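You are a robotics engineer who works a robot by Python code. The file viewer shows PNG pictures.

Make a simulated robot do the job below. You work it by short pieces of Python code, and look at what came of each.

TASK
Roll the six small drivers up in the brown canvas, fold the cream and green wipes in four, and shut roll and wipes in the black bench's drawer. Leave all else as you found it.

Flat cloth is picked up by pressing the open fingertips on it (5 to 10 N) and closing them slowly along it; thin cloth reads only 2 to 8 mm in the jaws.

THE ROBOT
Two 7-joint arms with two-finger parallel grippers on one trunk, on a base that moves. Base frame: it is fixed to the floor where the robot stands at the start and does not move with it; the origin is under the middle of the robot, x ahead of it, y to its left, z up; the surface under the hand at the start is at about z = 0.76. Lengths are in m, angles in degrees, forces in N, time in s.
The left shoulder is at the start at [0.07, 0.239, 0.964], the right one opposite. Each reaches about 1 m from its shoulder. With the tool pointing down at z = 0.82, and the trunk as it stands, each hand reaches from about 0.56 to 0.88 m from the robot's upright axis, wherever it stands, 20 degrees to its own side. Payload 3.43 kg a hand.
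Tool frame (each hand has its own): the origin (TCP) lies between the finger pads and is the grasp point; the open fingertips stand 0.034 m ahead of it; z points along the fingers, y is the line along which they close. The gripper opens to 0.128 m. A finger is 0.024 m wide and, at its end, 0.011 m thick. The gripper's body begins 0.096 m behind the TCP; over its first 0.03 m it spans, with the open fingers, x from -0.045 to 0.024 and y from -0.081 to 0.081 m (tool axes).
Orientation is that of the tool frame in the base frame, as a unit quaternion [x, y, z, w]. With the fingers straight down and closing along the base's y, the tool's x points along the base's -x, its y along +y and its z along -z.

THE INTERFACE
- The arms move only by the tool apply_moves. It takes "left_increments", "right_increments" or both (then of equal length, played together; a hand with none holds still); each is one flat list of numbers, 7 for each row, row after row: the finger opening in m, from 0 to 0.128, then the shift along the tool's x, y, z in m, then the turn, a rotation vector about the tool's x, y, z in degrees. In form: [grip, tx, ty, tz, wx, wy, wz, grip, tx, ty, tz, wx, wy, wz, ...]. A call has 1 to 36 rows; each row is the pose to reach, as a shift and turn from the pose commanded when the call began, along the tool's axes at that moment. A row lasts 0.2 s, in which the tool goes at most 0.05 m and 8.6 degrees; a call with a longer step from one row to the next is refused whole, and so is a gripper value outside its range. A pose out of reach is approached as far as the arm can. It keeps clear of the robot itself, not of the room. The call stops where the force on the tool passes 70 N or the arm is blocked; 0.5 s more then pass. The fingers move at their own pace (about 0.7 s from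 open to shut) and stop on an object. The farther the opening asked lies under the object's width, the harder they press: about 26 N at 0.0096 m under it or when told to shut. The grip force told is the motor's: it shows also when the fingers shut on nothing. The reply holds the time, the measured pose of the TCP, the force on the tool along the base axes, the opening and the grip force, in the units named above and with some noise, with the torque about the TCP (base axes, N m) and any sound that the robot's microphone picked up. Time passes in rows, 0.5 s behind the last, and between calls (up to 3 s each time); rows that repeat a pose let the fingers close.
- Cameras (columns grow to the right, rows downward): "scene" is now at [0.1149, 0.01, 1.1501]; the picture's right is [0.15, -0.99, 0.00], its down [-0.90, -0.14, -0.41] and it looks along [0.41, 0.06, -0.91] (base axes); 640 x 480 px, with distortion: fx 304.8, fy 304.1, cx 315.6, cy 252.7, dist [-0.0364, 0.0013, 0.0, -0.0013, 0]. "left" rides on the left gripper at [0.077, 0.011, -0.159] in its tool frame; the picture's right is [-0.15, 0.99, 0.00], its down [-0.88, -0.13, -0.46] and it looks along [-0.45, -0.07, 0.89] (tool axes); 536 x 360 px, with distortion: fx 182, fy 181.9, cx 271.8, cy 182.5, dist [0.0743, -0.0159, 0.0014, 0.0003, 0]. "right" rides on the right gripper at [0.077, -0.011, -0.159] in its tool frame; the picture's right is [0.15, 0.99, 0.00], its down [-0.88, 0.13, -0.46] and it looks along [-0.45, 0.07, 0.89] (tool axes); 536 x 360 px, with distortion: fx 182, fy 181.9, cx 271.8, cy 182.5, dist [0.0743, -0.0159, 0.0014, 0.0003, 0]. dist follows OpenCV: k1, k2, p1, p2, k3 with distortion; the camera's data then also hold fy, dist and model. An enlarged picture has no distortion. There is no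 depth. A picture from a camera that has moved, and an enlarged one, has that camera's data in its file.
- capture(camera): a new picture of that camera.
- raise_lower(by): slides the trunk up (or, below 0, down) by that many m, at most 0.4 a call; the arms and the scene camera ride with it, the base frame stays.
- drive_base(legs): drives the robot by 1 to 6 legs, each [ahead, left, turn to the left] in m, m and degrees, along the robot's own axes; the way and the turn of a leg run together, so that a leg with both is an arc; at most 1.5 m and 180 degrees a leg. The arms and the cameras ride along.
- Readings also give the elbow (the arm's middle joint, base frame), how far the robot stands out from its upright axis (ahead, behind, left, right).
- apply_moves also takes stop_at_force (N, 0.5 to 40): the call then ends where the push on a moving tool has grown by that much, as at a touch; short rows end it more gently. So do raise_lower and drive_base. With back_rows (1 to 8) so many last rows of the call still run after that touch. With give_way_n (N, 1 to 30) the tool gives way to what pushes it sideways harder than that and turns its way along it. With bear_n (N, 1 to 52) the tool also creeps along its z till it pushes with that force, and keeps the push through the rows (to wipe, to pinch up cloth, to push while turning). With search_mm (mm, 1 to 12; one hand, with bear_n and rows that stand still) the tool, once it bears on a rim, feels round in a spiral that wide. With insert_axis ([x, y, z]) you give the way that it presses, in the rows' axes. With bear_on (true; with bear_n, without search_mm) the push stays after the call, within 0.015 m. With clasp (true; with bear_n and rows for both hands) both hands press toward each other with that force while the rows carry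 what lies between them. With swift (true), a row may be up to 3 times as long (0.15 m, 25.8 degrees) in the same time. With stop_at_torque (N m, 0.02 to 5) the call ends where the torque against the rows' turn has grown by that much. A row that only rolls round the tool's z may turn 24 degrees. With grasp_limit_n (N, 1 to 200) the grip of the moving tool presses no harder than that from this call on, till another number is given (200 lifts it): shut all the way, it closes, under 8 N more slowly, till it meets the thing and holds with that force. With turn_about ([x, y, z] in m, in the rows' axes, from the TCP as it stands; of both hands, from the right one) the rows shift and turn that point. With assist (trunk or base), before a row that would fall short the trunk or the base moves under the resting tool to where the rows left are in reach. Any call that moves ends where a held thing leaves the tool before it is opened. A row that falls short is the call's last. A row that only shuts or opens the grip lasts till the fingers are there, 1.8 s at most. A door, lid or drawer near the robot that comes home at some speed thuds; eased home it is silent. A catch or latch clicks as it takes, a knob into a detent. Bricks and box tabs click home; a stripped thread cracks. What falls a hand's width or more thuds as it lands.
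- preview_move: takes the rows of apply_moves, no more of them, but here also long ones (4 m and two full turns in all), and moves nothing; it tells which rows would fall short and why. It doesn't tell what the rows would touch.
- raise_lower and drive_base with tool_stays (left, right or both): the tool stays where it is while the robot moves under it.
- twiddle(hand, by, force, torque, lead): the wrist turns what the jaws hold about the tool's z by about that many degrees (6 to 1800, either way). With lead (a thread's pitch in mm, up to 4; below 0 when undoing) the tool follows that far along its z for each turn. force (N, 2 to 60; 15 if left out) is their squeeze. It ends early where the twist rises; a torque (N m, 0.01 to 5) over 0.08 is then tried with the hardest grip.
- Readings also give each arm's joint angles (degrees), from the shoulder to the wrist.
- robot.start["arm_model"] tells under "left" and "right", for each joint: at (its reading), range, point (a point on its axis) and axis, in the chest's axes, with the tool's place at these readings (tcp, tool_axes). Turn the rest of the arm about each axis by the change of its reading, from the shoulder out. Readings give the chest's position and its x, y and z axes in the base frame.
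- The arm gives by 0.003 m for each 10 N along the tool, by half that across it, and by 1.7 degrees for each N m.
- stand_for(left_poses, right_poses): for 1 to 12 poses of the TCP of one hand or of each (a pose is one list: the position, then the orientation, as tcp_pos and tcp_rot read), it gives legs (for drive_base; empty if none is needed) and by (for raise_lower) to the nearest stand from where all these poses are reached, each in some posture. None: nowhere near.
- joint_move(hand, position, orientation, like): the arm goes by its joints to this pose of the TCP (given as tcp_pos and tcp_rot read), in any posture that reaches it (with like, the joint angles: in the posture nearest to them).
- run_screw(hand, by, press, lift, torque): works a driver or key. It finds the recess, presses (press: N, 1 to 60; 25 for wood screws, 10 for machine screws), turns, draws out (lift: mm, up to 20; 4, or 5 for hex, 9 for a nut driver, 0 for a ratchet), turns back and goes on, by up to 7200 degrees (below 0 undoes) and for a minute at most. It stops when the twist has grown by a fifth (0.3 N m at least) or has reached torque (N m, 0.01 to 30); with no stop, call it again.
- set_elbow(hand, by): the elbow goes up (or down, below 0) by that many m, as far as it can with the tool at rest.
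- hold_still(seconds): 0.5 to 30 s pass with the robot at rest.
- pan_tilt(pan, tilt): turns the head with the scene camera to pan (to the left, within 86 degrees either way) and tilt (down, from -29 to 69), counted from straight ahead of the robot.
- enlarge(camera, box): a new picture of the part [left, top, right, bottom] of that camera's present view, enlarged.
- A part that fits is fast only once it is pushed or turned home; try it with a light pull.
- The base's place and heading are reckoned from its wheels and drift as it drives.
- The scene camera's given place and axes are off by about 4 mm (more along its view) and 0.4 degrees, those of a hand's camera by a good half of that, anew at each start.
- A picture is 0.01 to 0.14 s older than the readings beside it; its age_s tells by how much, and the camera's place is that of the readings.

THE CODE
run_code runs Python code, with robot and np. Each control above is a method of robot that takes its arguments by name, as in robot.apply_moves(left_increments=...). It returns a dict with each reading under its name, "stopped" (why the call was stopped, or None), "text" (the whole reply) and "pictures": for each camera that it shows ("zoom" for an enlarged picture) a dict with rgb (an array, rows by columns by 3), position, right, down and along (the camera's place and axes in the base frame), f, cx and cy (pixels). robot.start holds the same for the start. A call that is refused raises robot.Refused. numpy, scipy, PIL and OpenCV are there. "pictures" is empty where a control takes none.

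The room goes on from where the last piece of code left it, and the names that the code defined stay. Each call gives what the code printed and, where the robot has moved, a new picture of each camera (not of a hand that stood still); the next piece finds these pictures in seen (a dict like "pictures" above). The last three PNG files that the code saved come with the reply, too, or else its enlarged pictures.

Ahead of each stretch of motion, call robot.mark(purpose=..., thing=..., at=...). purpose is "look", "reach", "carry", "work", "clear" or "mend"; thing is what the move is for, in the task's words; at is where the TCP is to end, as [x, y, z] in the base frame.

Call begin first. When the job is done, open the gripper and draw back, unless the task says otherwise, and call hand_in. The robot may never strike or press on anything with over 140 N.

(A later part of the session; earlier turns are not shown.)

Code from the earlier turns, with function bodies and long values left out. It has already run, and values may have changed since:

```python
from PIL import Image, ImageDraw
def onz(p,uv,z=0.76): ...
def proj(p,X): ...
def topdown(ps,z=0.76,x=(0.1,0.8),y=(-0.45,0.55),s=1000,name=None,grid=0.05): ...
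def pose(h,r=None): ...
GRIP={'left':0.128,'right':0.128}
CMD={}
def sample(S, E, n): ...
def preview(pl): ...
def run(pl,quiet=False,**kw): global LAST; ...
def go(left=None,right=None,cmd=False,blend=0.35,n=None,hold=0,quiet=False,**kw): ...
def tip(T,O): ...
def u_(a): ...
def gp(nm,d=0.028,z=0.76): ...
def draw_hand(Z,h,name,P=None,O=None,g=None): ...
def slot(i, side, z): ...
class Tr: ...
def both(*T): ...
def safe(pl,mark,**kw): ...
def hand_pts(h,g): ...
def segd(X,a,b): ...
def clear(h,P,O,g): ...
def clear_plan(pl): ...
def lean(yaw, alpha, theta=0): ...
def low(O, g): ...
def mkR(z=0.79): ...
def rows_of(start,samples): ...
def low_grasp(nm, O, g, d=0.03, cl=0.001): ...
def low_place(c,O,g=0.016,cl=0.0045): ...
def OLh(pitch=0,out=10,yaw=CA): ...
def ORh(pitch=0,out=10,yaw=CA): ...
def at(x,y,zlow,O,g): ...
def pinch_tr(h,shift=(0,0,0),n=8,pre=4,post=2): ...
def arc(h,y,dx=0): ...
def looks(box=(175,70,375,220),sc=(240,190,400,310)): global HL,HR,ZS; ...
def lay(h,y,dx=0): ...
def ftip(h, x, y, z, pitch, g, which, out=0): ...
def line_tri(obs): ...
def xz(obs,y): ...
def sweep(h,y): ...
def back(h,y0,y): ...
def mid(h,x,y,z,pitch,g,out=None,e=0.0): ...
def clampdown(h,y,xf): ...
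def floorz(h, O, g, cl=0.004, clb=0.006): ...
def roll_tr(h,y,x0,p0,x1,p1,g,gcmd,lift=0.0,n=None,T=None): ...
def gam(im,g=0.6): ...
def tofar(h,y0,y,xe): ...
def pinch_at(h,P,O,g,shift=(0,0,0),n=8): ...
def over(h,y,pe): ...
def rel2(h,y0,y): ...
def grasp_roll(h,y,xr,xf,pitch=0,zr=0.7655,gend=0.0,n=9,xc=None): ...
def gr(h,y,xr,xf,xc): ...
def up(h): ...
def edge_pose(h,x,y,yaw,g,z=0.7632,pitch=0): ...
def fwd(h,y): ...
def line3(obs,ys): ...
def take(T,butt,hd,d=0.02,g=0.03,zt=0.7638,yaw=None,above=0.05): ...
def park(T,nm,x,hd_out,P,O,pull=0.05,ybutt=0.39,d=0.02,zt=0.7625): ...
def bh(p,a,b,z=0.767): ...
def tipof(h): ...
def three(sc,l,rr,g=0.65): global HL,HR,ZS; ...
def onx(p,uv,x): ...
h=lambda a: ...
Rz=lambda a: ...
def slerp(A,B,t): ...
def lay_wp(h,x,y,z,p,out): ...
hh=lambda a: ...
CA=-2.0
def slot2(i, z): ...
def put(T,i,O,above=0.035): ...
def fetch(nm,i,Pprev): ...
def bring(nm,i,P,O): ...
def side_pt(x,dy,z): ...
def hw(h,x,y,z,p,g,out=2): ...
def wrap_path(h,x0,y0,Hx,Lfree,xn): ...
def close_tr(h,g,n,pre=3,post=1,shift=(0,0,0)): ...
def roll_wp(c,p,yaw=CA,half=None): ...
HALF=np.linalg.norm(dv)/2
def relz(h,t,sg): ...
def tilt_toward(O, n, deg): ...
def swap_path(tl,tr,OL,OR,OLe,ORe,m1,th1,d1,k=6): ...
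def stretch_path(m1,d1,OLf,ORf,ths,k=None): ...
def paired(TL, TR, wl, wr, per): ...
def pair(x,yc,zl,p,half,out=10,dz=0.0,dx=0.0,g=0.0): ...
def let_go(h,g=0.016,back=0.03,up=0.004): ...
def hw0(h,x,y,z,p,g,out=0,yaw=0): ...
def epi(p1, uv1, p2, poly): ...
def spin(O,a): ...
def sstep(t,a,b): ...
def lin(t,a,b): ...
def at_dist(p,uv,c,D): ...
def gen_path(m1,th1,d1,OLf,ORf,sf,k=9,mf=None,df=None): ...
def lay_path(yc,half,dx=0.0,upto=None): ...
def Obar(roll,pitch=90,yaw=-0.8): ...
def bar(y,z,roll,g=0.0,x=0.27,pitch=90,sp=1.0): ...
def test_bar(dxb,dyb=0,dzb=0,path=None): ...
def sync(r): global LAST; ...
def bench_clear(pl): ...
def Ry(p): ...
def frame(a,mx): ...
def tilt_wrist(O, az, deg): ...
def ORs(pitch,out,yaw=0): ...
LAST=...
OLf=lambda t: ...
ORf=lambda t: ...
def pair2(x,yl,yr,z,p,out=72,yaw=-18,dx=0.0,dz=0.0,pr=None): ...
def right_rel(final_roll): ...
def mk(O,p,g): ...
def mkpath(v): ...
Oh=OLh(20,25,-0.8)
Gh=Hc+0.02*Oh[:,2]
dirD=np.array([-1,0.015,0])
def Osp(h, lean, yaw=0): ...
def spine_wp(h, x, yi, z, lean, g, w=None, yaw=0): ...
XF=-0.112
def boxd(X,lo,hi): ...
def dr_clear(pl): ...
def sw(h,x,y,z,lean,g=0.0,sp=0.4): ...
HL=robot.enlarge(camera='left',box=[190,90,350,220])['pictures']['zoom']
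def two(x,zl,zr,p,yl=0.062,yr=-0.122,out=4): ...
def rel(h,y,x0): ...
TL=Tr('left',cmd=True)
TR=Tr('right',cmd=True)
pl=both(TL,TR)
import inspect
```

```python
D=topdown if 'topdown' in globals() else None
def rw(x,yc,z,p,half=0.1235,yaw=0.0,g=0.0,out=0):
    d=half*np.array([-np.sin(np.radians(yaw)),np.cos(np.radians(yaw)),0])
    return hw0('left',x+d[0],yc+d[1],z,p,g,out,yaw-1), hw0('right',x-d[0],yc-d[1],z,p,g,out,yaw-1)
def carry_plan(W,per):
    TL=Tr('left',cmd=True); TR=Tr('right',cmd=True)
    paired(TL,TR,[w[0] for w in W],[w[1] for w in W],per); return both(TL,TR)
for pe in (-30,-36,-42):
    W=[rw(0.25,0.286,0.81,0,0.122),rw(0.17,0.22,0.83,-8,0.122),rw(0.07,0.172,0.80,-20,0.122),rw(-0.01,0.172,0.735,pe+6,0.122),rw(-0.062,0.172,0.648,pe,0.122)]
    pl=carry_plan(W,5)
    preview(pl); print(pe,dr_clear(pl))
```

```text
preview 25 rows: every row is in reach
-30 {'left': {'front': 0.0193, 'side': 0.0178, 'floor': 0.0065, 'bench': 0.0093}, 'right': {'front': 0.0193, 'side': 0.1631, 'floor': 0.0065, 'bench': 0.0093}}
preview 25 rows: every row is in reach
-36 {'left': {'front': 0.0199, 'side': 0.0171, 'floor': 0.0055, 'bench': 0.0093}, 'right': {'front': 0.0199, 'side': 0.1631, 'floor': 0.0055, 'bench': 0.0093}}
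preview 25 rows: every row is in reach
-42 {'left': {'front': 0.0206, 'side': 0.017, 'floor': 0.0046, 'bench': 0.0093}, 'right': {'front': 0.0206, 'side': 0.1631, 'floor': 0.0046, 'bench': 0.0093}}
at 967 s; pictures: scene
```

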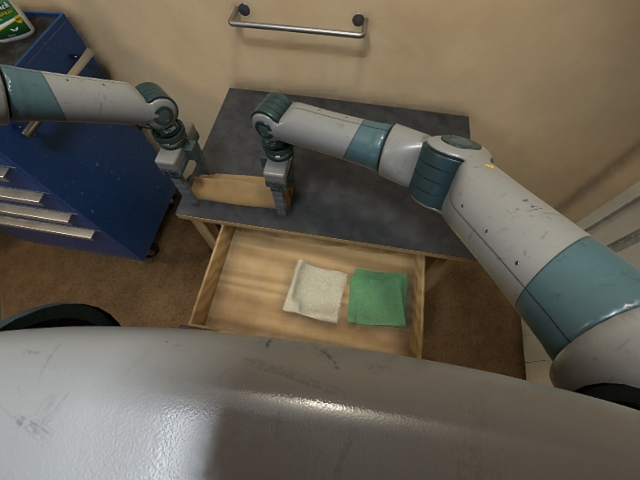

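```python
pl=both(close_tr('left',0.0,10,pre=2,post=2,shift=(-0.007,0,0)),close_tr('right',0.0,10,pre=2,post=2,shift=(-0.007,0,0)))
robot.mark(purpose='reach',thing='ends of the canvas roll',at=[float(x) for x in pl['left'][1][-1][0]])
r=run(pl,bear_n=3.5,grasp_limit_n=14)
print(tipof('left'),tipof('right'))
three((165,140,325,260),(170,90,390,240),(160,90,380,240))
```

```text
t 973.6 stopped None base [-0.3183, 0.0014, 0.2] chest [-0.3148, 0.0022, 1.2815]
  left [0.2542, 0.4087, 0.7958] [0.711, 0.703, -0.005, 0.001] F [3.1, -0.7, 3.4] open 0.0078 g 14.4 q [82.8, 53.1, -119.4, 91.5, 84.1, -54.9, -49.6] elb [0.024, 0.565, 1.231]
  right [0.2555, 0.165, 0.7956] [-0.703, 0.711, 0.0, 0.0] F [0.8, 2.2, 3.8] open 0.0051 g 14.4 q [61.7, -8.2, -86.4, 62.9, 61.4, -83.9, -17.4] elb [0.121, -0.145, 1.085]
   err left [ 1.2 -0.8 -3.8] 0.4
   err right [ 0.9  0.4 -4.9] 0.3
    ["left joints allow a turn about the tool's z of: [120.0, -220.0]", "right joints allow a turn about the tool's z of: [200.0, -150.0]"]
[0.254  0.4084 0.7618] [0.2555 0.165  0.7616]
at 974 s; pictures: scene, right, left, a.png, b.png, c.png
```

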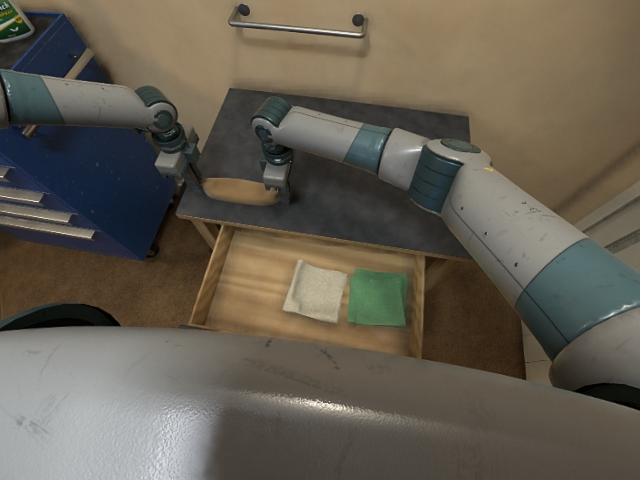

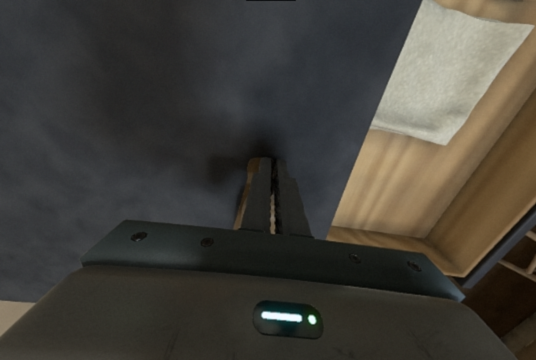

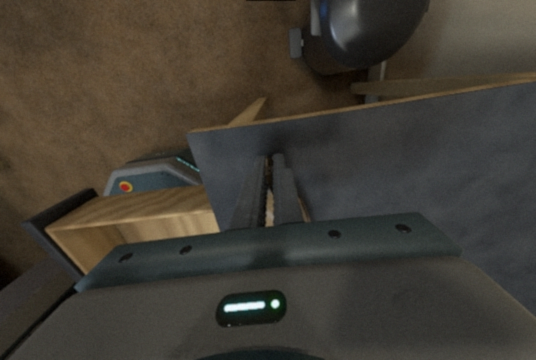

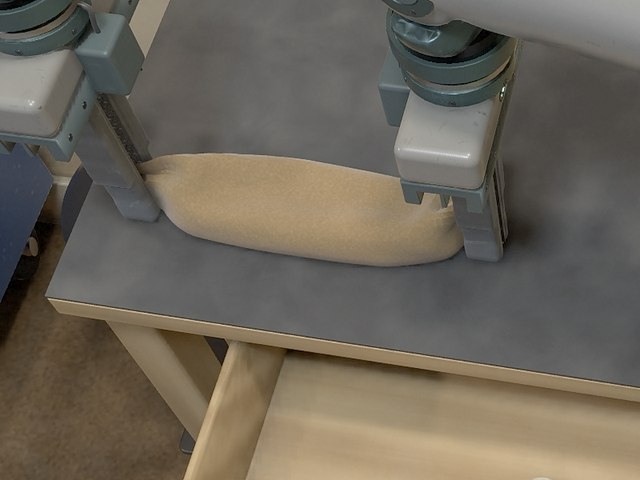

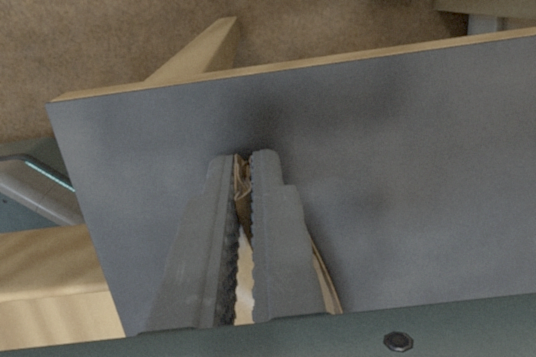

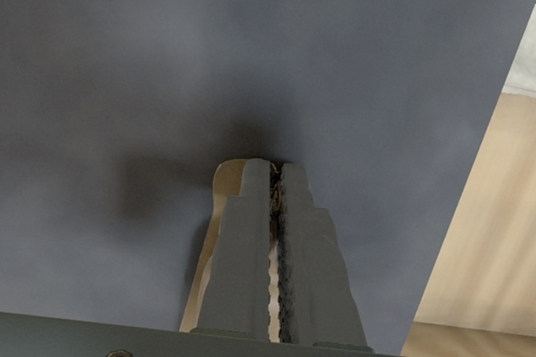

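```python
for h in ('left','right'):
    P,O=CMD[h]; Pm,_=pose(h); P=P.copy(); P[2]=Pm[2]-0.001; CMD[h]=(P,O)
W=[rw(0.252,0.286,0.805,-3,0.1215),rw(0.215,0.258,0.828,-9,0.1215),rw(0.15,0.21,0.828,-16,0.1215),rw(0.075,0.175,0.80,-24,0.1215)]
pl=carry_plan(W,5); print(dr_clear(pl))
r=safe(pl,('carry','canvas roll','left'))
print(tipof('left'),tipof('right'))
three((165,150,395,330),(120,60,420,260),(120,60,420,260))
```

```text
{'left': {'front': 0.1731, 'side': 0.0776, 'floor': 0.1388, 'bench': 0.0024}, 'right': {'front': 0.1731, 'side': 0.1672, 'floor': 0.1263, 'bench': 0.0023}}
preview 20 rows: every row is in reach
t 979.4 stopped None base [-0.3183, 0.0014, 0.2] chest [-0.3149, 0.0015, 1.2837]
  left [0.0884, 0.2961, 0.8295] [0.697, 0.687, -0.145, -0.144] F [1.8, -0.7, -1.0] open 0.0057 g 14.4 q [84.2, 48.7, -122.1, 111.0, 94.3, -68.8, -32.6] elb [0.049, 0.544, 1.236]
  right [0.0891, 0.0534, 0.8315] [-0.684, 0.698, 0.15, -0.148] F [-0.1, 2.3, 0.3] open 0.0051 g 13.7 q [54.4, 9.6, -80.5, 94.6, 79.3, -97.7, -5.4] elb [0.102, -0.278, 1.039]
   err left [-0.4 -0.2 -1.6] 0.5
   err right [0.3 0.1 0.4] 0.4
    ["left joints allow a turn about the tool's z of: [140.0, -210.0]", "right joints allow a turn about the tool's z of: [180.0, -160.0]"]
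[0.0748 0.2962 0.7983] [0.0751 0.0536 0.8005]
at 980 s; pictures: scene, right, left, a.png, b.png, c.png
```

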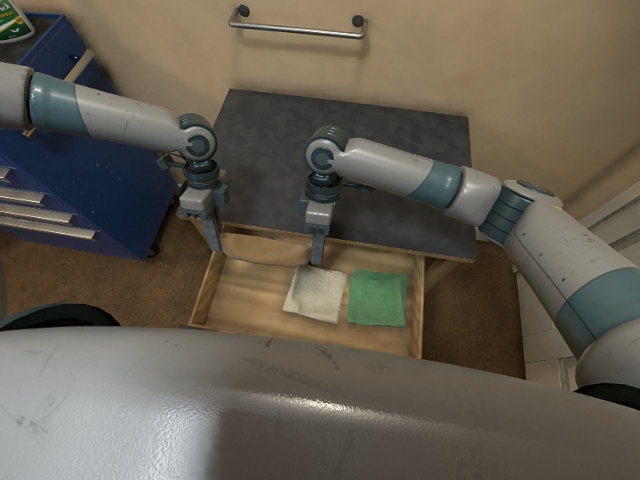

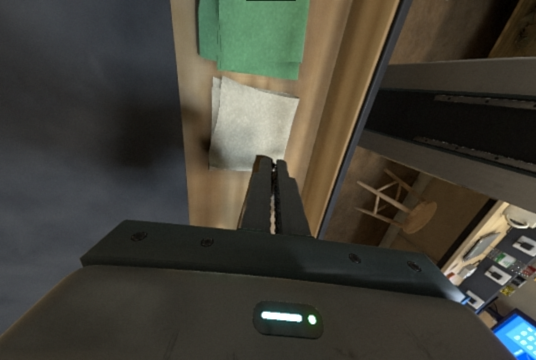

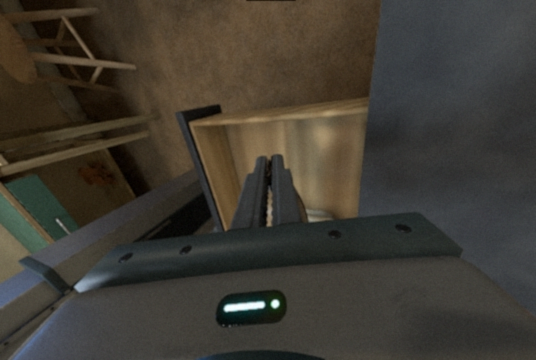

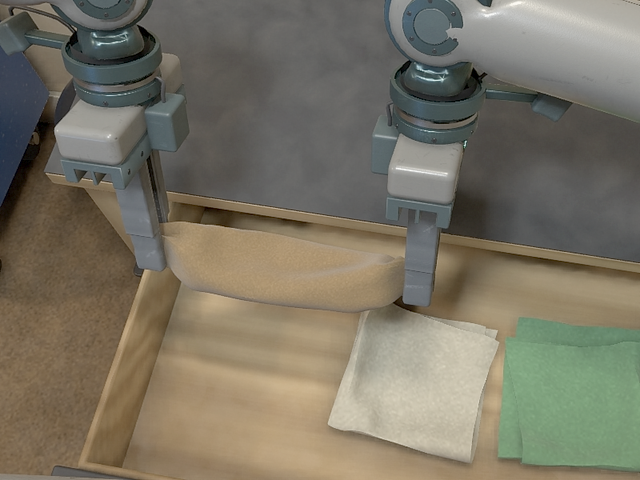

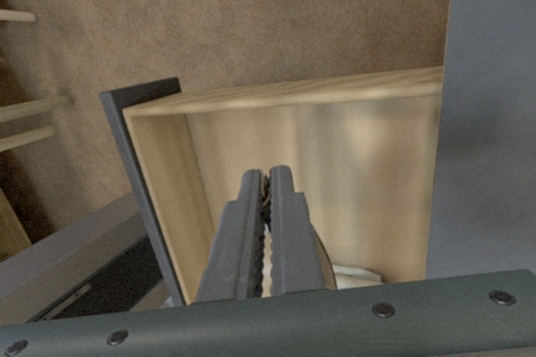

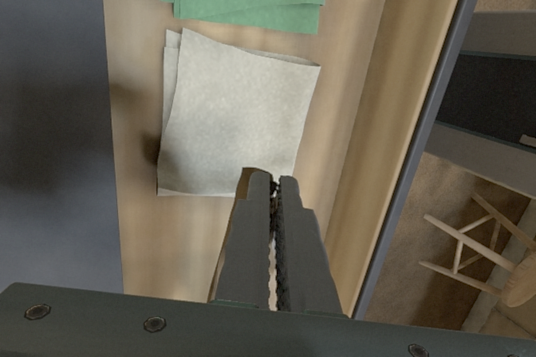

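```python
W=[rw(0.012,0.172,0.757,-32,0.1215),rw(-0.043,0.172,0.703,-39,0.1215),rw(-0.067,0.172,0.648,-42,0.1215)]
pl=carry_plan(W,6); print(dr_clear(pl))
r=safe(pl,('carry','canvas roll','left'))
print(tipof('left'),tipof('right'))
three((175,215,395,365),(120,60,420,260),(120,60,420,260))
```

```text
{'left': {'front': 0.0156, 'side': 0.0175, 'floor': 0.0046, 'bench': 0.0378}, 'right': {'front': 0.0156, 'side': 0.1651, 'floor': 0.0046, 'bench': 0.0378}}
preview 18 rows: every row is in reach
t 983.9 stopped None base [-0.3183, 0.0014, 0.2] chest [-0.3164, 0.0006, 1.2853]
  left [-0.0432, 0.2923, 0.675] [0.666, 0.656, -0.25, -0.252] F [3.4, -0.7, 10.2] open 0.0054 g 13.3 q [60.3, 41.7, -121.9, 95.7, 96.6, -65.9, -40.6] elb [0.034, 0.504, 1.103]
  right [-0.0445, 0.0504, 0.6759] [-0.653, 0.666, 0.258, -0.254] F [1.7, 0.7, 7.0] open 0.0049 g 13.1 q [37.4, 7.5, -86.1, 79.3, 79.7, -89.8, -17.6] elb [0.013, -0.262, 0.946]
   err left [ 1.1 -0.8  1.7] 0.5
   err right [-0.2  0.3  2.6] 0.4
    ["left joints allow a turn about the tool's z of: [130.0, -220.0]", "right joints allow a turn about the tool's z of: [200.0, -150.0]"]
[-0.0658  0.2926  0.6496] [-0.0674  0.0508  0.6508]
at 984 s; pictures: scene, right, left, a.png, b.png, c.png
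```

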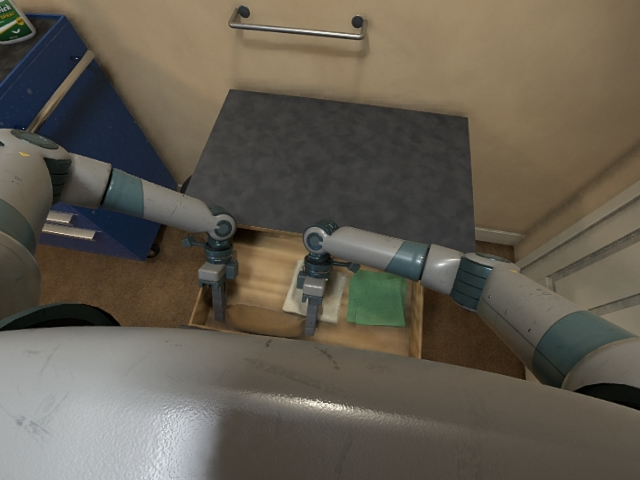

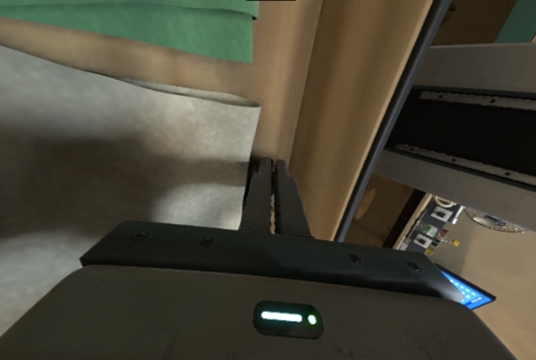

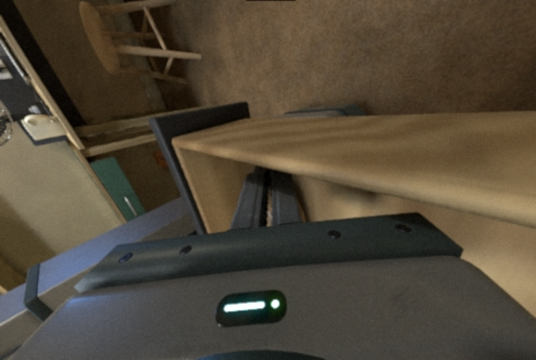

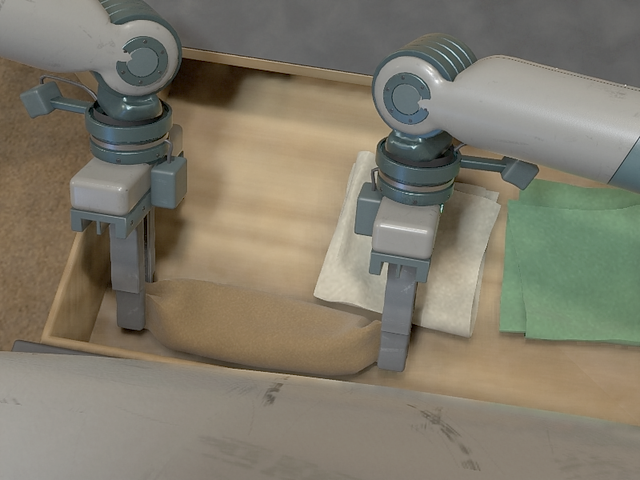

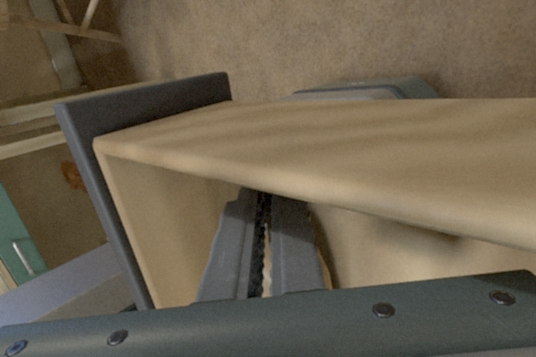

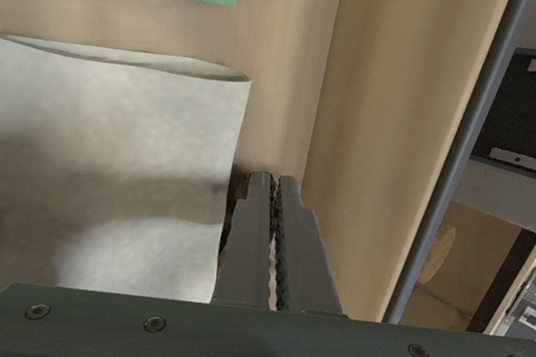

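```python
TT=[]
for h,sg in (('left',1),('right',-1)):
    P,O=CMD[h]; c=O[:,1]*np.sign(O[2,1]); f=O[:,2]
    T=Tr(h,cmd=True)
    P1=P+c*0.003+np.array([0.001,0,0.004])
    T.to([(P1,O,0.02)],n=3)
    P2=P1-f*0.035+np.array([0,sg*0.004,0])
    if h=='left':
        T.to([(P2,O,0.022),hw0(h,-0.015,0.285,0.735,-33,0.025,3,-1),hw0(h,-0.01,0.25,0.79,-20,0.025,12,-5)],n=9)
    else:
        T.to([(P2,O,0.022),hw0(h,-0.015,0.03,0.735,-33,0.025,3,-1),hw0(h,0.02,-0.06,0.81,-20,0.03,8,-1)],n=9)
    TT.append(T)
pl=both(*TT); print(dr_clear(pl))
r=safe(pl,('clear','canvas roll','left'),grasp_limit_n=200)
print(tipof('left'),tipof('right'))
three((175,215,395,365),(0,0,536,360),(0,0,536,360))
```

```text
{'left': {'front': 0.007, 'side': 0.0166, 'floor': 0.004, 'bench': 0.0301}, 'right': {'front': 0.007, 'side': 0.1658, 'floor': 0.004, 'bench': 0.0323}}
preview 12 rows: every row is in reach
t 987.7 stopped None base [-0.3183, 0.0014, 0.2] chest [-0.3158, 0.0006, 1.2836]
  left [0.0017, 0.2553, 0.8192] [0.71, 0.676, -0.192, -0.057] F [1.5, 0.0, -0.5] open 0.0248 g 0.1 q [75.3, 56.2, -118.2, 125.5, 82.7, -59.8, -26.0] elb [-0.002, 0.58, 1.203]
  right [0.031, -0.0649, 0.8418] [-0.679, 0.709, 0.174, -0.075] F [-0.2, 1.4, 0.5] open 0.0281 g 0.0 q [48.6, 30.8, -77.9, 120.6, 75.0, -91.3, -2.4] elb [0.044, -0.431, 1.035]
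   err left [-0.2 -0.8 -2.1] 0.1
   err right [-0.4  0.   0.2] 0.4
    ["left joints allow a turn about the tool's z of: [140.0, -200.0]", "right joints allow a turn about the tool's z of: [180.0, -170.0]"]
[-0.0102  0.2492  0.7879] [ 0.0193 -0.06    0.8102]
at 988 s; pictures: scene, right, left, a.png, b.png, c.png
```

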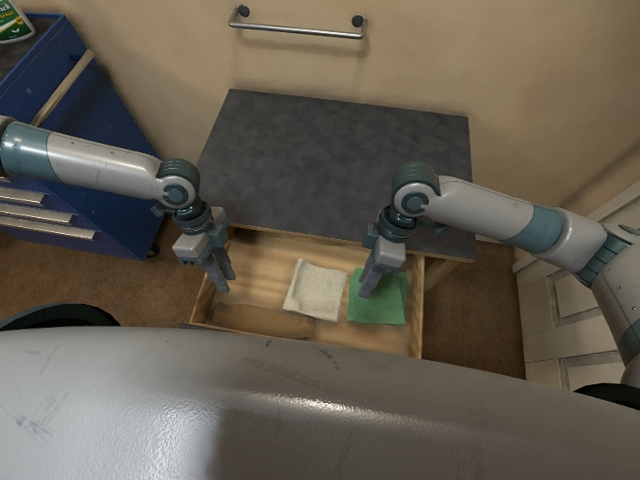

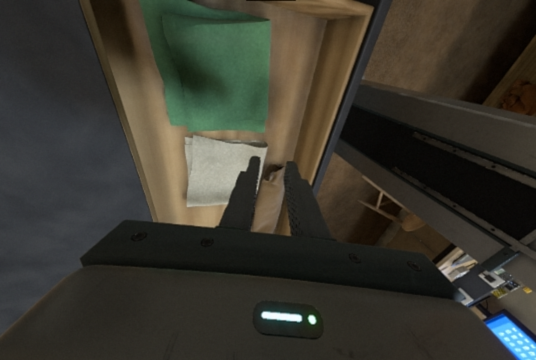

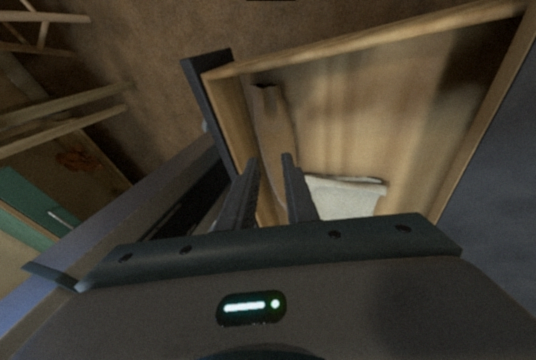

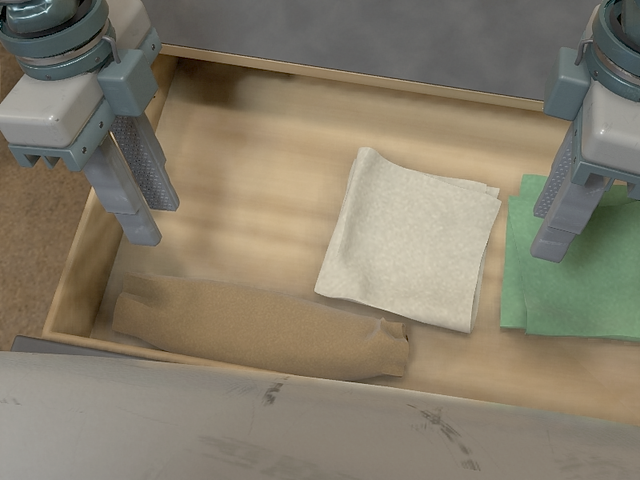

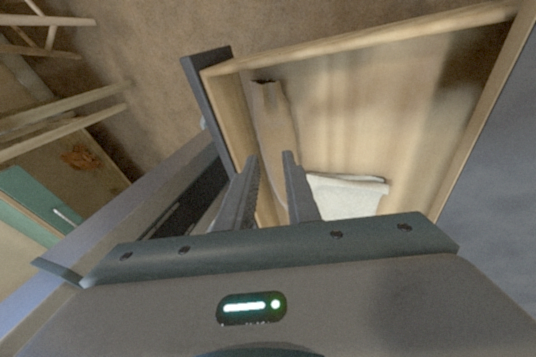

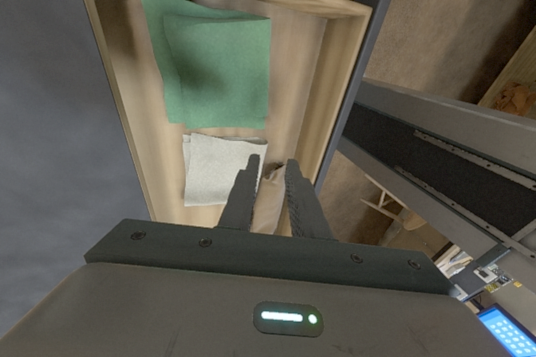

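```python
three((205,290,325,350),(215,55,345,145),(215,125,345,235))
TL=Tr('left',cmd=True); TR=Tr('right',cmd=True)
Gopen=Gh+0.279*dirD if 'Gh' in globals() else None
print(Gh,dirD,Gopen,Oh)
Gt=np.array([-0.1406,0.0491,0.6591])
pre=Gt-0.037*Oh[:,2]
TL.to([hw0('left',-0.04,0.10,0.785,0,0.025,40,-15),hw0('left',-0.155,0.075,0.755,5,0.025,54,0),(tip(pre,Oh),Oh,0.025)])
TR.to([hw0('right',0.10,-0.2,0.87,-8,0.04,10,0),hw0('right',0.14,-0.29,0.90,0,0.05,10,0)],n=12)
pl=both(TL,TR); preview(pl); print(dr_clear(pl))
```

```text
[0.1383 0.0435 0.659 ] [-1.     0.015  0.   ] [-0.1407  0.0476  0.659 ] [[ 0.1572  0.9396  0.304 ]
 [ 0.9042 -0.0131 -0.4269]
 [-0.3971  0.342  -0.8517]]
preview 12 rows: every row is in reach
{'left': {'front': 0.0159, 'side': 0.083, 'floor': 0.06, 'bench': 0.1353}, 'right': {'front': 0.1304, 'side': 0.1313, 'floor': 0.1685, 'bench': 0.0977}}
at 988 s; pictures: scene, a.png, b.png, c.png
```

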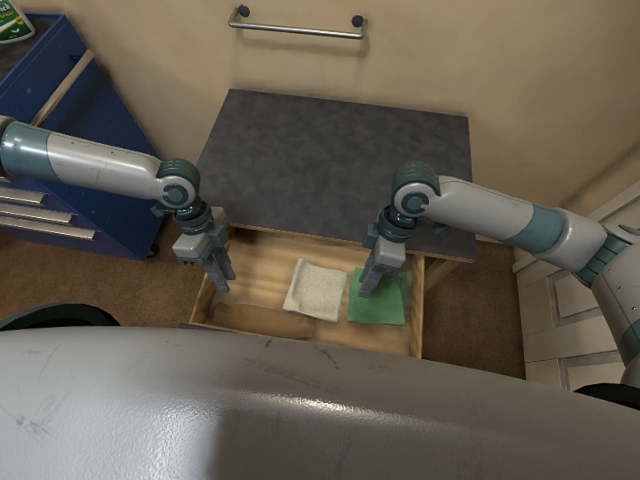

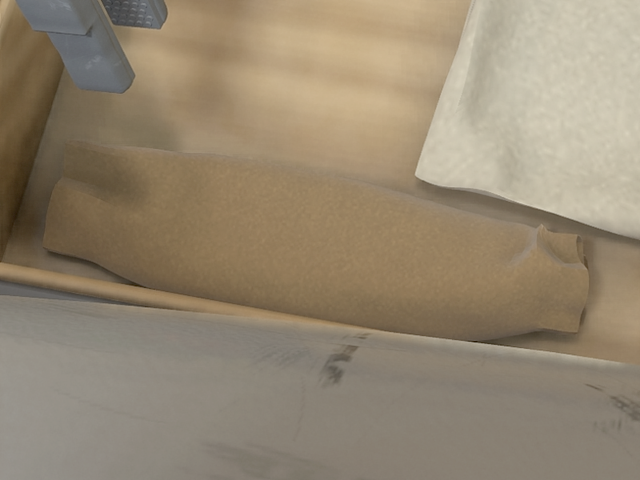

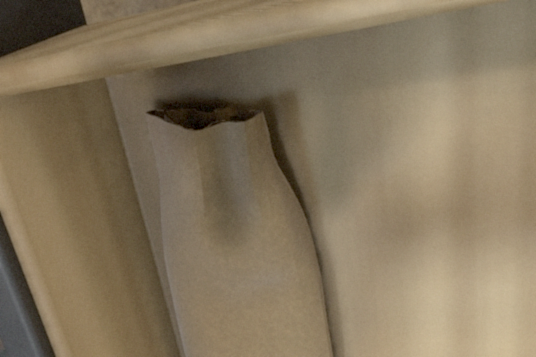

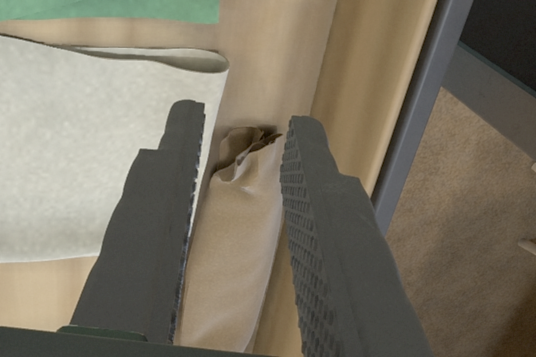

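```python
TL=Tr('left',cmd=True); TR=Tr('right',cmd=True)
TL.to([hw0('left',-0.04,0.10,0.785,0,0.025,40,-15),hw0('left',-0.155,0.075,0.755,5,0.025,54,0),(tip(pre,Oh),Oh,0.025)],n=16)
TR.to([hw0('right',0.10,-0.2,0.87,-8,0.04,10,0),hw0('right',0.14,-0.29,0.90,0,0.05,10,0)],n=12)
pl=both(TL,TR); print(dr_clear(pl))
r=safe(pl,('reach','drawer handle','left'))
print(tipof('left'),tipof('right'))
three((175,215,445,365),(150,70,390,250),None)
# where the handle is expected
im=gam(HL['rgb'],0.65).copy()
import cv2
for y in np.linspace(-0.01,0.12,14):
    u=proj(HL,np.array([-0.1468,y,0.676])); cv2.circle(im,(int(u[0]),int(u[1])),2,(255,0,0),-1)
Image.fromarray(im).save('c.png')
```

```text
{'left': {'front': 0.0159, 'side': 0.0772, 'floor': 0.06, 'bench': 0.1344}, 'right': {'front': 0.1304, 'side': 0.1313, 'floor': 0.1685, 'bench': 0.0977}}
preview 16 rows: every row is in reach
t 992.1 stopped None base [-0.3183, 0.0014, 0.2] chest [-0.3184, -0.0009, 1.2843]
  left [-0.1627, 0.0787, 0.7238] [0.71, 0.649, -0.031, 0.272] F [-2.6, 3.7, 18.6] open 0.024 g 0.1 q [1.2, 44.5, -88.8, 134.7, -17.5, -64.7, -1.7] elb [-0.244, 0.516, 0.956]
  right [0.1404, -0.296, 0.9331] [-0.704, 0.705, 0.065, 0.061] F [-0.8, 1.2, 0.4] open 0.0489 g 0.1 q [54.2, 63.3, -66.2, 125.1, 78.0, -83.0, -31.7] elb [-0.063, -0.608, 1.167]
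   err left [-0.5 -0.7  4.2] 0.3
   err right [ 0.4 -0.1 -0.4] 0.4
    ["left joints allow a turn about the tool's z of: [220.0, -260.0]", "right joints allow a turn about the tool's z of: [200.0, -140.0]"]
[-0.1522  0.0642  0.6949] [ 0.1402 -0.29    0.8996]
Traceback (most recent call last):
  File "code345", line 12, in <module>
    u=proj(HL,np.array([-0.1468,y,0.676])); cv2.circle(im,(int(u[0]),int(u[1])),2,(255,0,0),-1)
                                                           ~~~^^^^^^
TypeError: only length-1 arrays can be converted to Python scalars
at 992 s; pictures: scene, right, left, a.png, b.png
```

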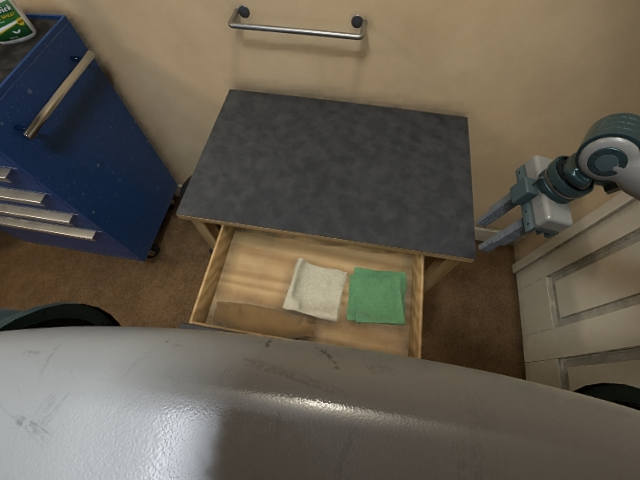

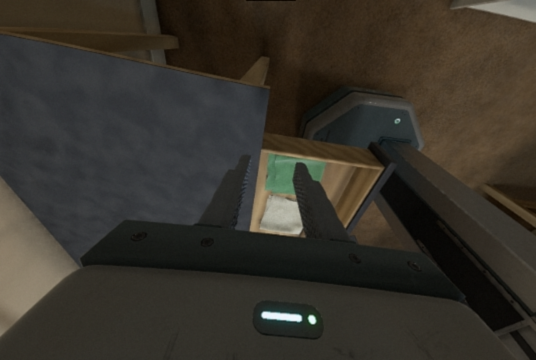

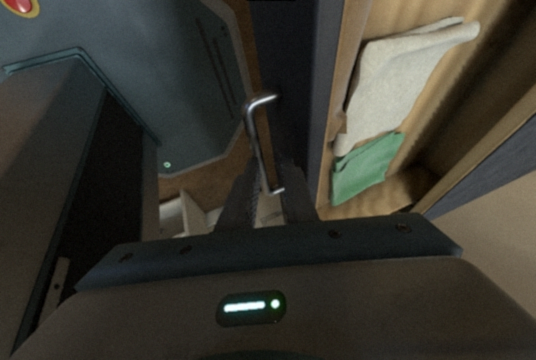

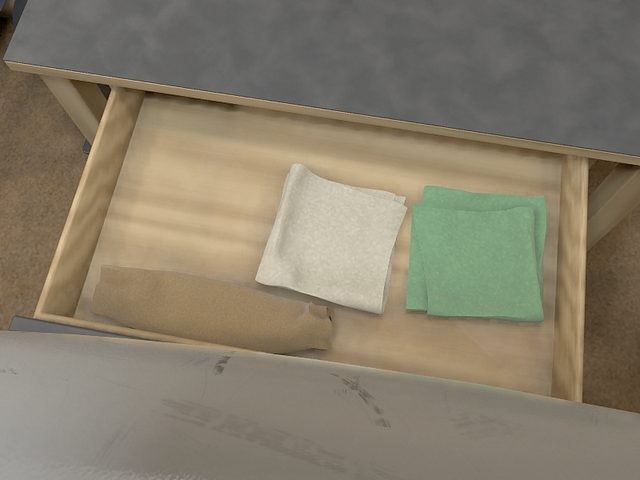

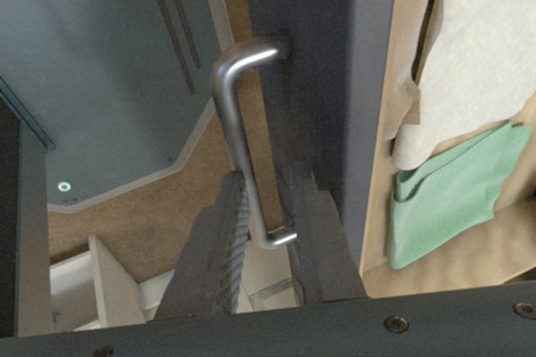

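```python
print(LAST['text'])
P,O=pose('left'); print(P,O)
im=gam(HL['rgb'],0.65).copy()
import cv2
for y in np.linspace(-0.01,0.12,14):
    u=np.array(proj(HL,np.array([-0.1468,y,0.676]))).ravel(); cv2.circle(im,(int(u[0]),int(u[1])),2,(255,0,0),-1)
    u=np.array(proj(HL,np.array([-0.112,y,0.728]))).ravel(); cv2.circle(im,(int(u[0]),int(u[1])),2,(0,255,0),-1)
Image.fromarray(im).resize((1072,714)).save('c.png')
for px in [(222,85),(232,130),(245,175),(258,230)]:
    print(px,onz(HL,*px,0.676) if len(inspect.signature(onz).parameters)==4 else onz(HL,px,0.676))
```

```text
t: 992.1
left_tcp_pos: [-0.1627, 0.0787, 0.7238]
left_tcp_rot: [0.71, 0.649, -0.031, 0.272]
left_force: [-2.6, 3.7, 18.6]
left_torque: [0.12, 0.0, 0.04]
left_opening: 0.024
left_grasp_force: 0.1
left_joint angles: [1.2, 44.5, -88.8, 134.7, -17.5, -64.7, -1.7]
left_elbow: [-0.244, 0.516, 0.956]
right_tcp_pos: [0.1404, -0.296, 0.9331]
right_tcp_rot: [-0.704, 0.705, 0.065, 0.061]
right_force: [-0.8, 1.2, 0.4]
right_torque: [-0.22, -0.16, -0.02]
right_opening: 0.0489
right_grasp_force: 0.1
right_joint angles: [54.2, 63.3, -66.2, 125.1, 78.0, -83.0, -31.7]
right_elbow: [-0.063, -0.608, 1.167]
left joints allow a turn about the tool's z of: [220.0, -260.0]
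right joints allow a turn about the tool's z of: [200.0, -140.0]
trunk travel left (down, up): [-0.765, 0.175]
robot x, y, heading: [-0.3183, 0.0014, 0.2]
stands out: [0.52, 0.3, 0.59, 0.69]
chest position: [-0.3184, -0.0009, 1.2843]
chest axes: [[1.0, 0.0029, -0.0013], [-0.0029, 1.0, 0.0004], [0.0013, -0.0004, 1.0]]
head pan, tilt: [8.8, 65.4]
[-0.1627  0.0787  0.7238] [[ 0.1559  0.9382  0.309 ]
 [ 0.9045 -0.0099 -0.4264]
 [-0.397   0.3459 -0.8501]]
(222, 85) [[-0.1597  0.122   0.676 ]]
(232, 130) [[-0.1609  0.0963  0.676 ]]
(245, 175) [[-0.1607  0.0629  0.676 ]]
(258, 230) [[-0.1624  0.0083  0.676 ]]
at 992 s; pictures: c.png
```

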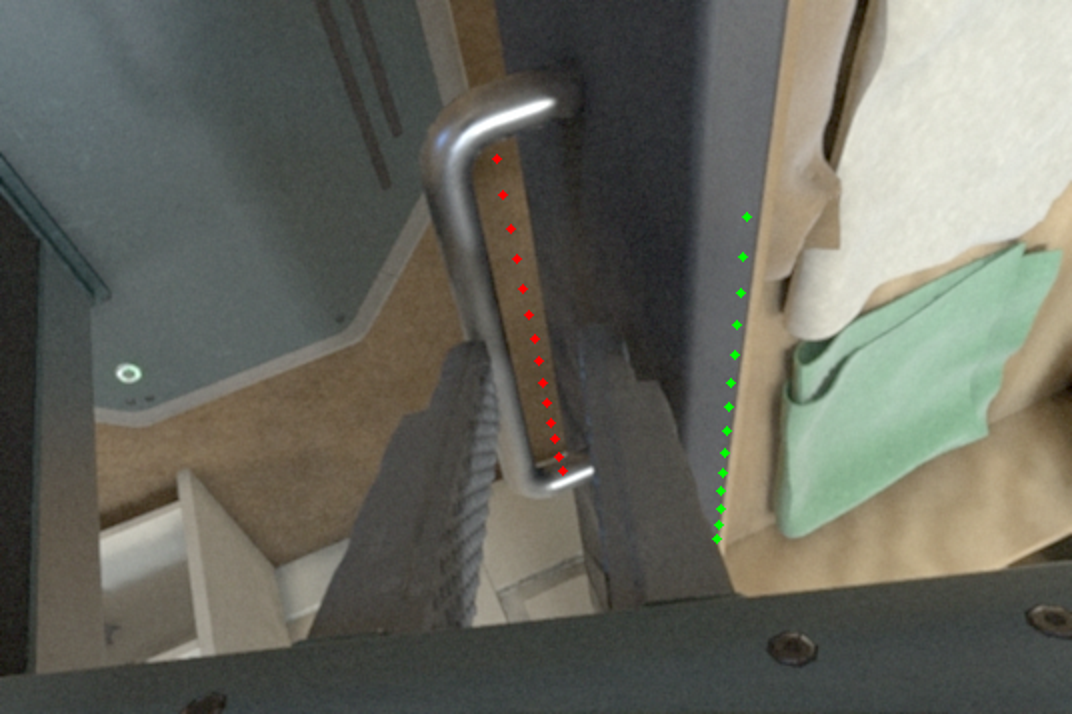

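```python
Gt=np.array([-0.1406-0.0139,0.0491,0.6591]); f=Oh[:,2]
TL=Tr('left',cmd=True)
TL.to([(tip(pre-0.009*f+[-0.003,0,0],Oh),Oh,0.025),(tip(Gt-0.044*f,Oh),Oh,0.025),(tip(Gt-0.025*f,Oh),Oh,0.025),(tip(Gt,Oh),Oh,0.025)],n=9)
pl=both(TL)
r=safe(pl,('mend','drawer handle','left'))
print(tipof('left'))
three(None,(150,70,390,250),None)
```

```text
preview 9 rows: every row is in reach
t 995.0 stopped None base [-0.3183, 0.0014, 0.2] chest [-0.3176, -0.0012, 1.2842]
  left [-0.1635, 0.0632, 0.6856] [0.711, 0.649, -0.031, 0.271] F [-0.8, 0.4, 0.3] open 0.0248 g 0.0 q [0.5, 41.4, -88.3, 127.6, -18.3, -60.7, -0.9] elb [-0.248, 0.498, 0.941]
   err left [ 1.3 -0.4 -2.5] 0.2
    ["left joints allow a turn about the tool's z of: [220.0, -250.0]"]
[-0.1531  0.0487  0.6567]
at 995 s; pictures: scene, left, b.png
```

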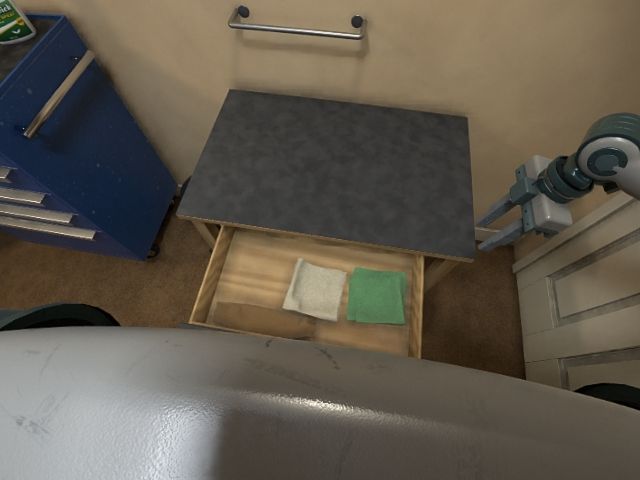

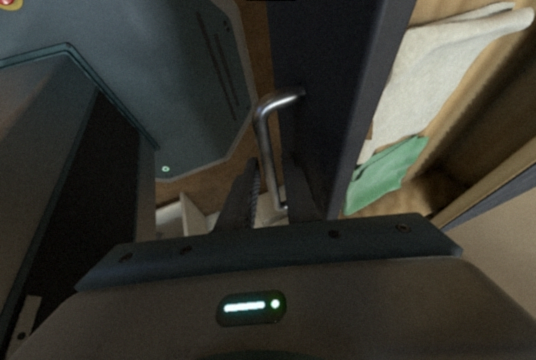

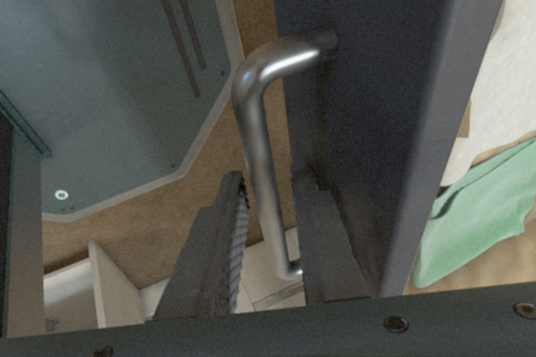

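```python
Z=robot.enlarge(camera='scene',box=[165,190,485,370])['pictures']['zoom']; Image.fromarray(gam(Z['rgb'],0.65)).save('a.png')
S=seen['scene']
for px in [(177.5,214),(300,231),(474.5,256)]: print(px,onz(S,px,0.76))
for px in [(191,322),(222,224),(423.5,256),(421,355)]: print(px,onz(S,px,0.72))
TL=Tr('left',cmd=True); P,O=CMD['left']
TL.to([(P,O,0.0)],n=2).to([(P-0.30*dirD,O,0.0)],n=20)
preview(both(TL)); print(dirD)
```

```text
(177.5, 214) [[0.1684 0.4511 0.76  ]]
(300, 231) [[0.1679 0.1099 0.76  ]]
(474.5, 256) [[ 0.1662 -0.347   0.76  ]]
(191, 322) [[-0.104   0.3364  0.72  ]]
(222, 224) [[0.1771 0.3383 0.72  ]]
(423.5, 256) [[ 0.1654 -0.228   0.72  ]]
(421, 355) [[-0.0947 -0.2259  0.72  ]]
preview 22 rows: every row is in reach
[-1.     0.015  0.   ]
at 995 s; pictures: scene, a.png
```

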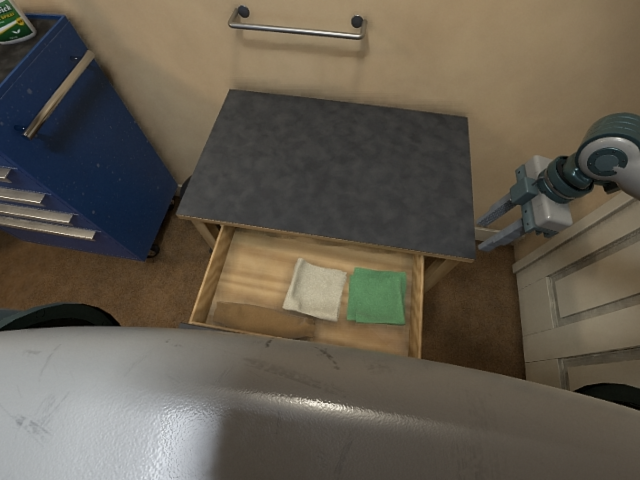

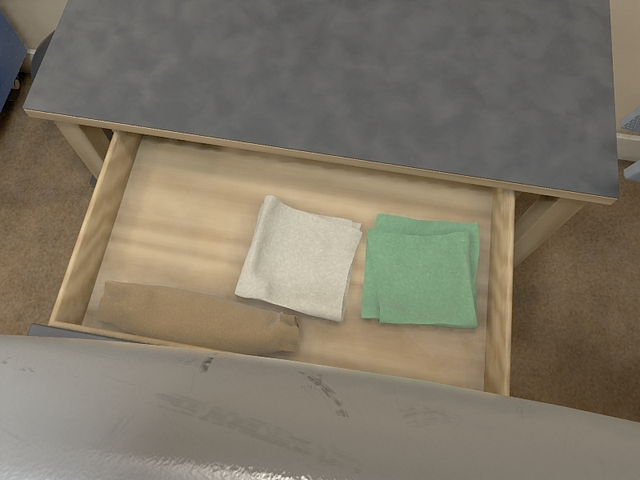

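```python
dIn=np.array([1,-0.004,0]); P,O=CMD['left']
TL=Tr('left',cmd=True); TL.to([(P,O,0.0)],n=1).wait(1)
P0=P.copy()
N=20
for i in range(1,N+1):
    s=0.5-0.5*np.cos(np.pi*i/N); TL.sm.append((P0+0.268*s*dIn,O,0.0))
r=safe(both(TL),('work','drawer','left'),give_way_n=8)
print(tipof('left'))
three((165,170,485,350),(100,40,440,270),None)
```

```text
preview 22 rows: every row is in reach
t 1000.0 stopped None base [-0.3183, 0.0014, 0.2] chest [-0.3166, -0.0024, 1.2842]
  left [0.1012, 0.0578, 0.6859] [0.71, 0.649, -0.037, 0.271] F [-2.7, -8.7, -0.1] open 0.0119 g 25.7 q [28.9, 37.2, -81.6, 111.3, 20.9, -50.8, -14.2] elb [-0.073, 0.473, 0.971]
   err left [-2.  -4.7 -2.2] 0.5
    ["left joints allow a turn about the tool's z of: [230.0, -220.0]"]
[0.1114 0.0431 0.657 ]
at 1000 s; pictures: scene, left, a.png, b.png
```

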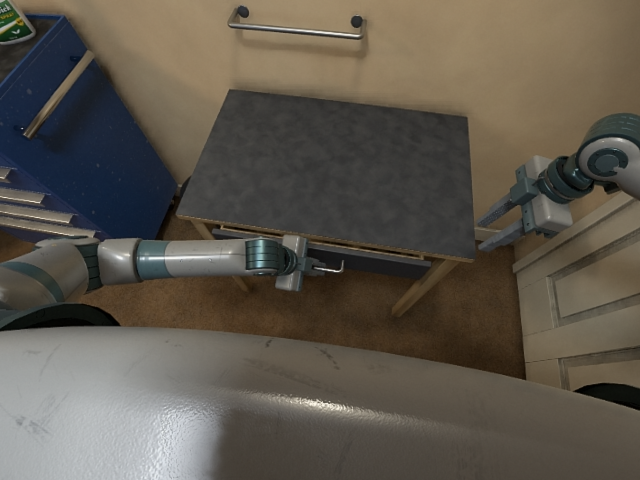

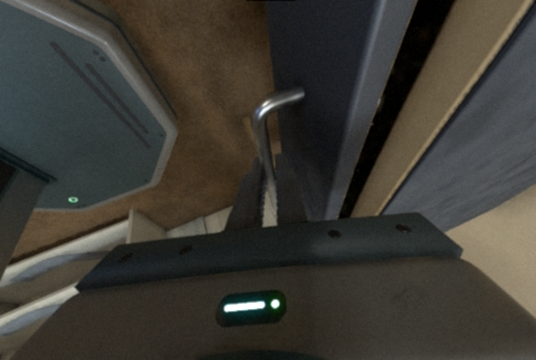

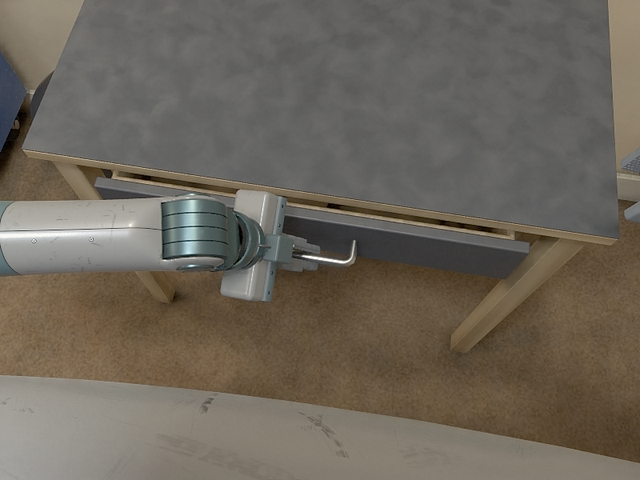

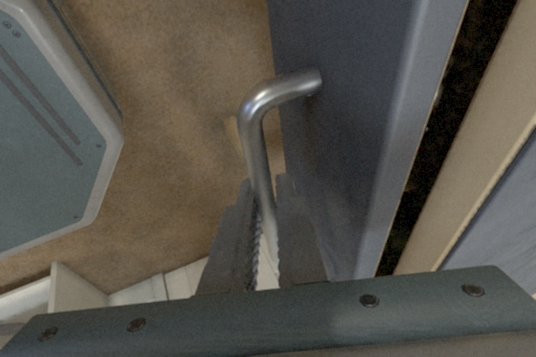

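```python
P,O=pose('left'); 
TL=Tr('left')
for i in range(1,13): TL.sm.append((P+np.array([0.0032*i,-0.00012*i,0]),O,0.0))
r=safe(both(TL),('work','drawer','left'),stop_at_force=9)
print(tipof('left'))
three((165,170,485,350),(100,40,440,270),None)
```

```text
preview 12 rows: every row is in reach
t 1002.9 stopped stopped in row 12 (left hand): the force on the tool changed by as much as was asked; the commanded pose now lies on the row's line, as far along as the tool got base [-0.3181, 0.0015, 0.2] chest [-0.3158, -0.0012, 1.2842]
  left [0.1307, 0.0573, 0.686] [0.71, 0.649, -0.038, 0.271] F [-1.5, -1.2, 0.2] open 0.0119 g 26.3 q [31.7, 36.1, -81.5, 107.9, 25.0, -49.3, -16.5] elb [-0.0549, 0.467, 0.977]
   err left [-8.9  0.9  0.1] 0.1
    ["left joints allow a turn about the tool's z of: [230.0, -230.0]", 'heard: thud', "stopped in row 12 (left hand): the force on the tool changed by as much as was asked; the commanded pose now lies on the row's line, as far along as the tool got"]
[0.1408 0.0425 0.6571]
at 1003 s; pictures: scene, left, a.png, b.png
```

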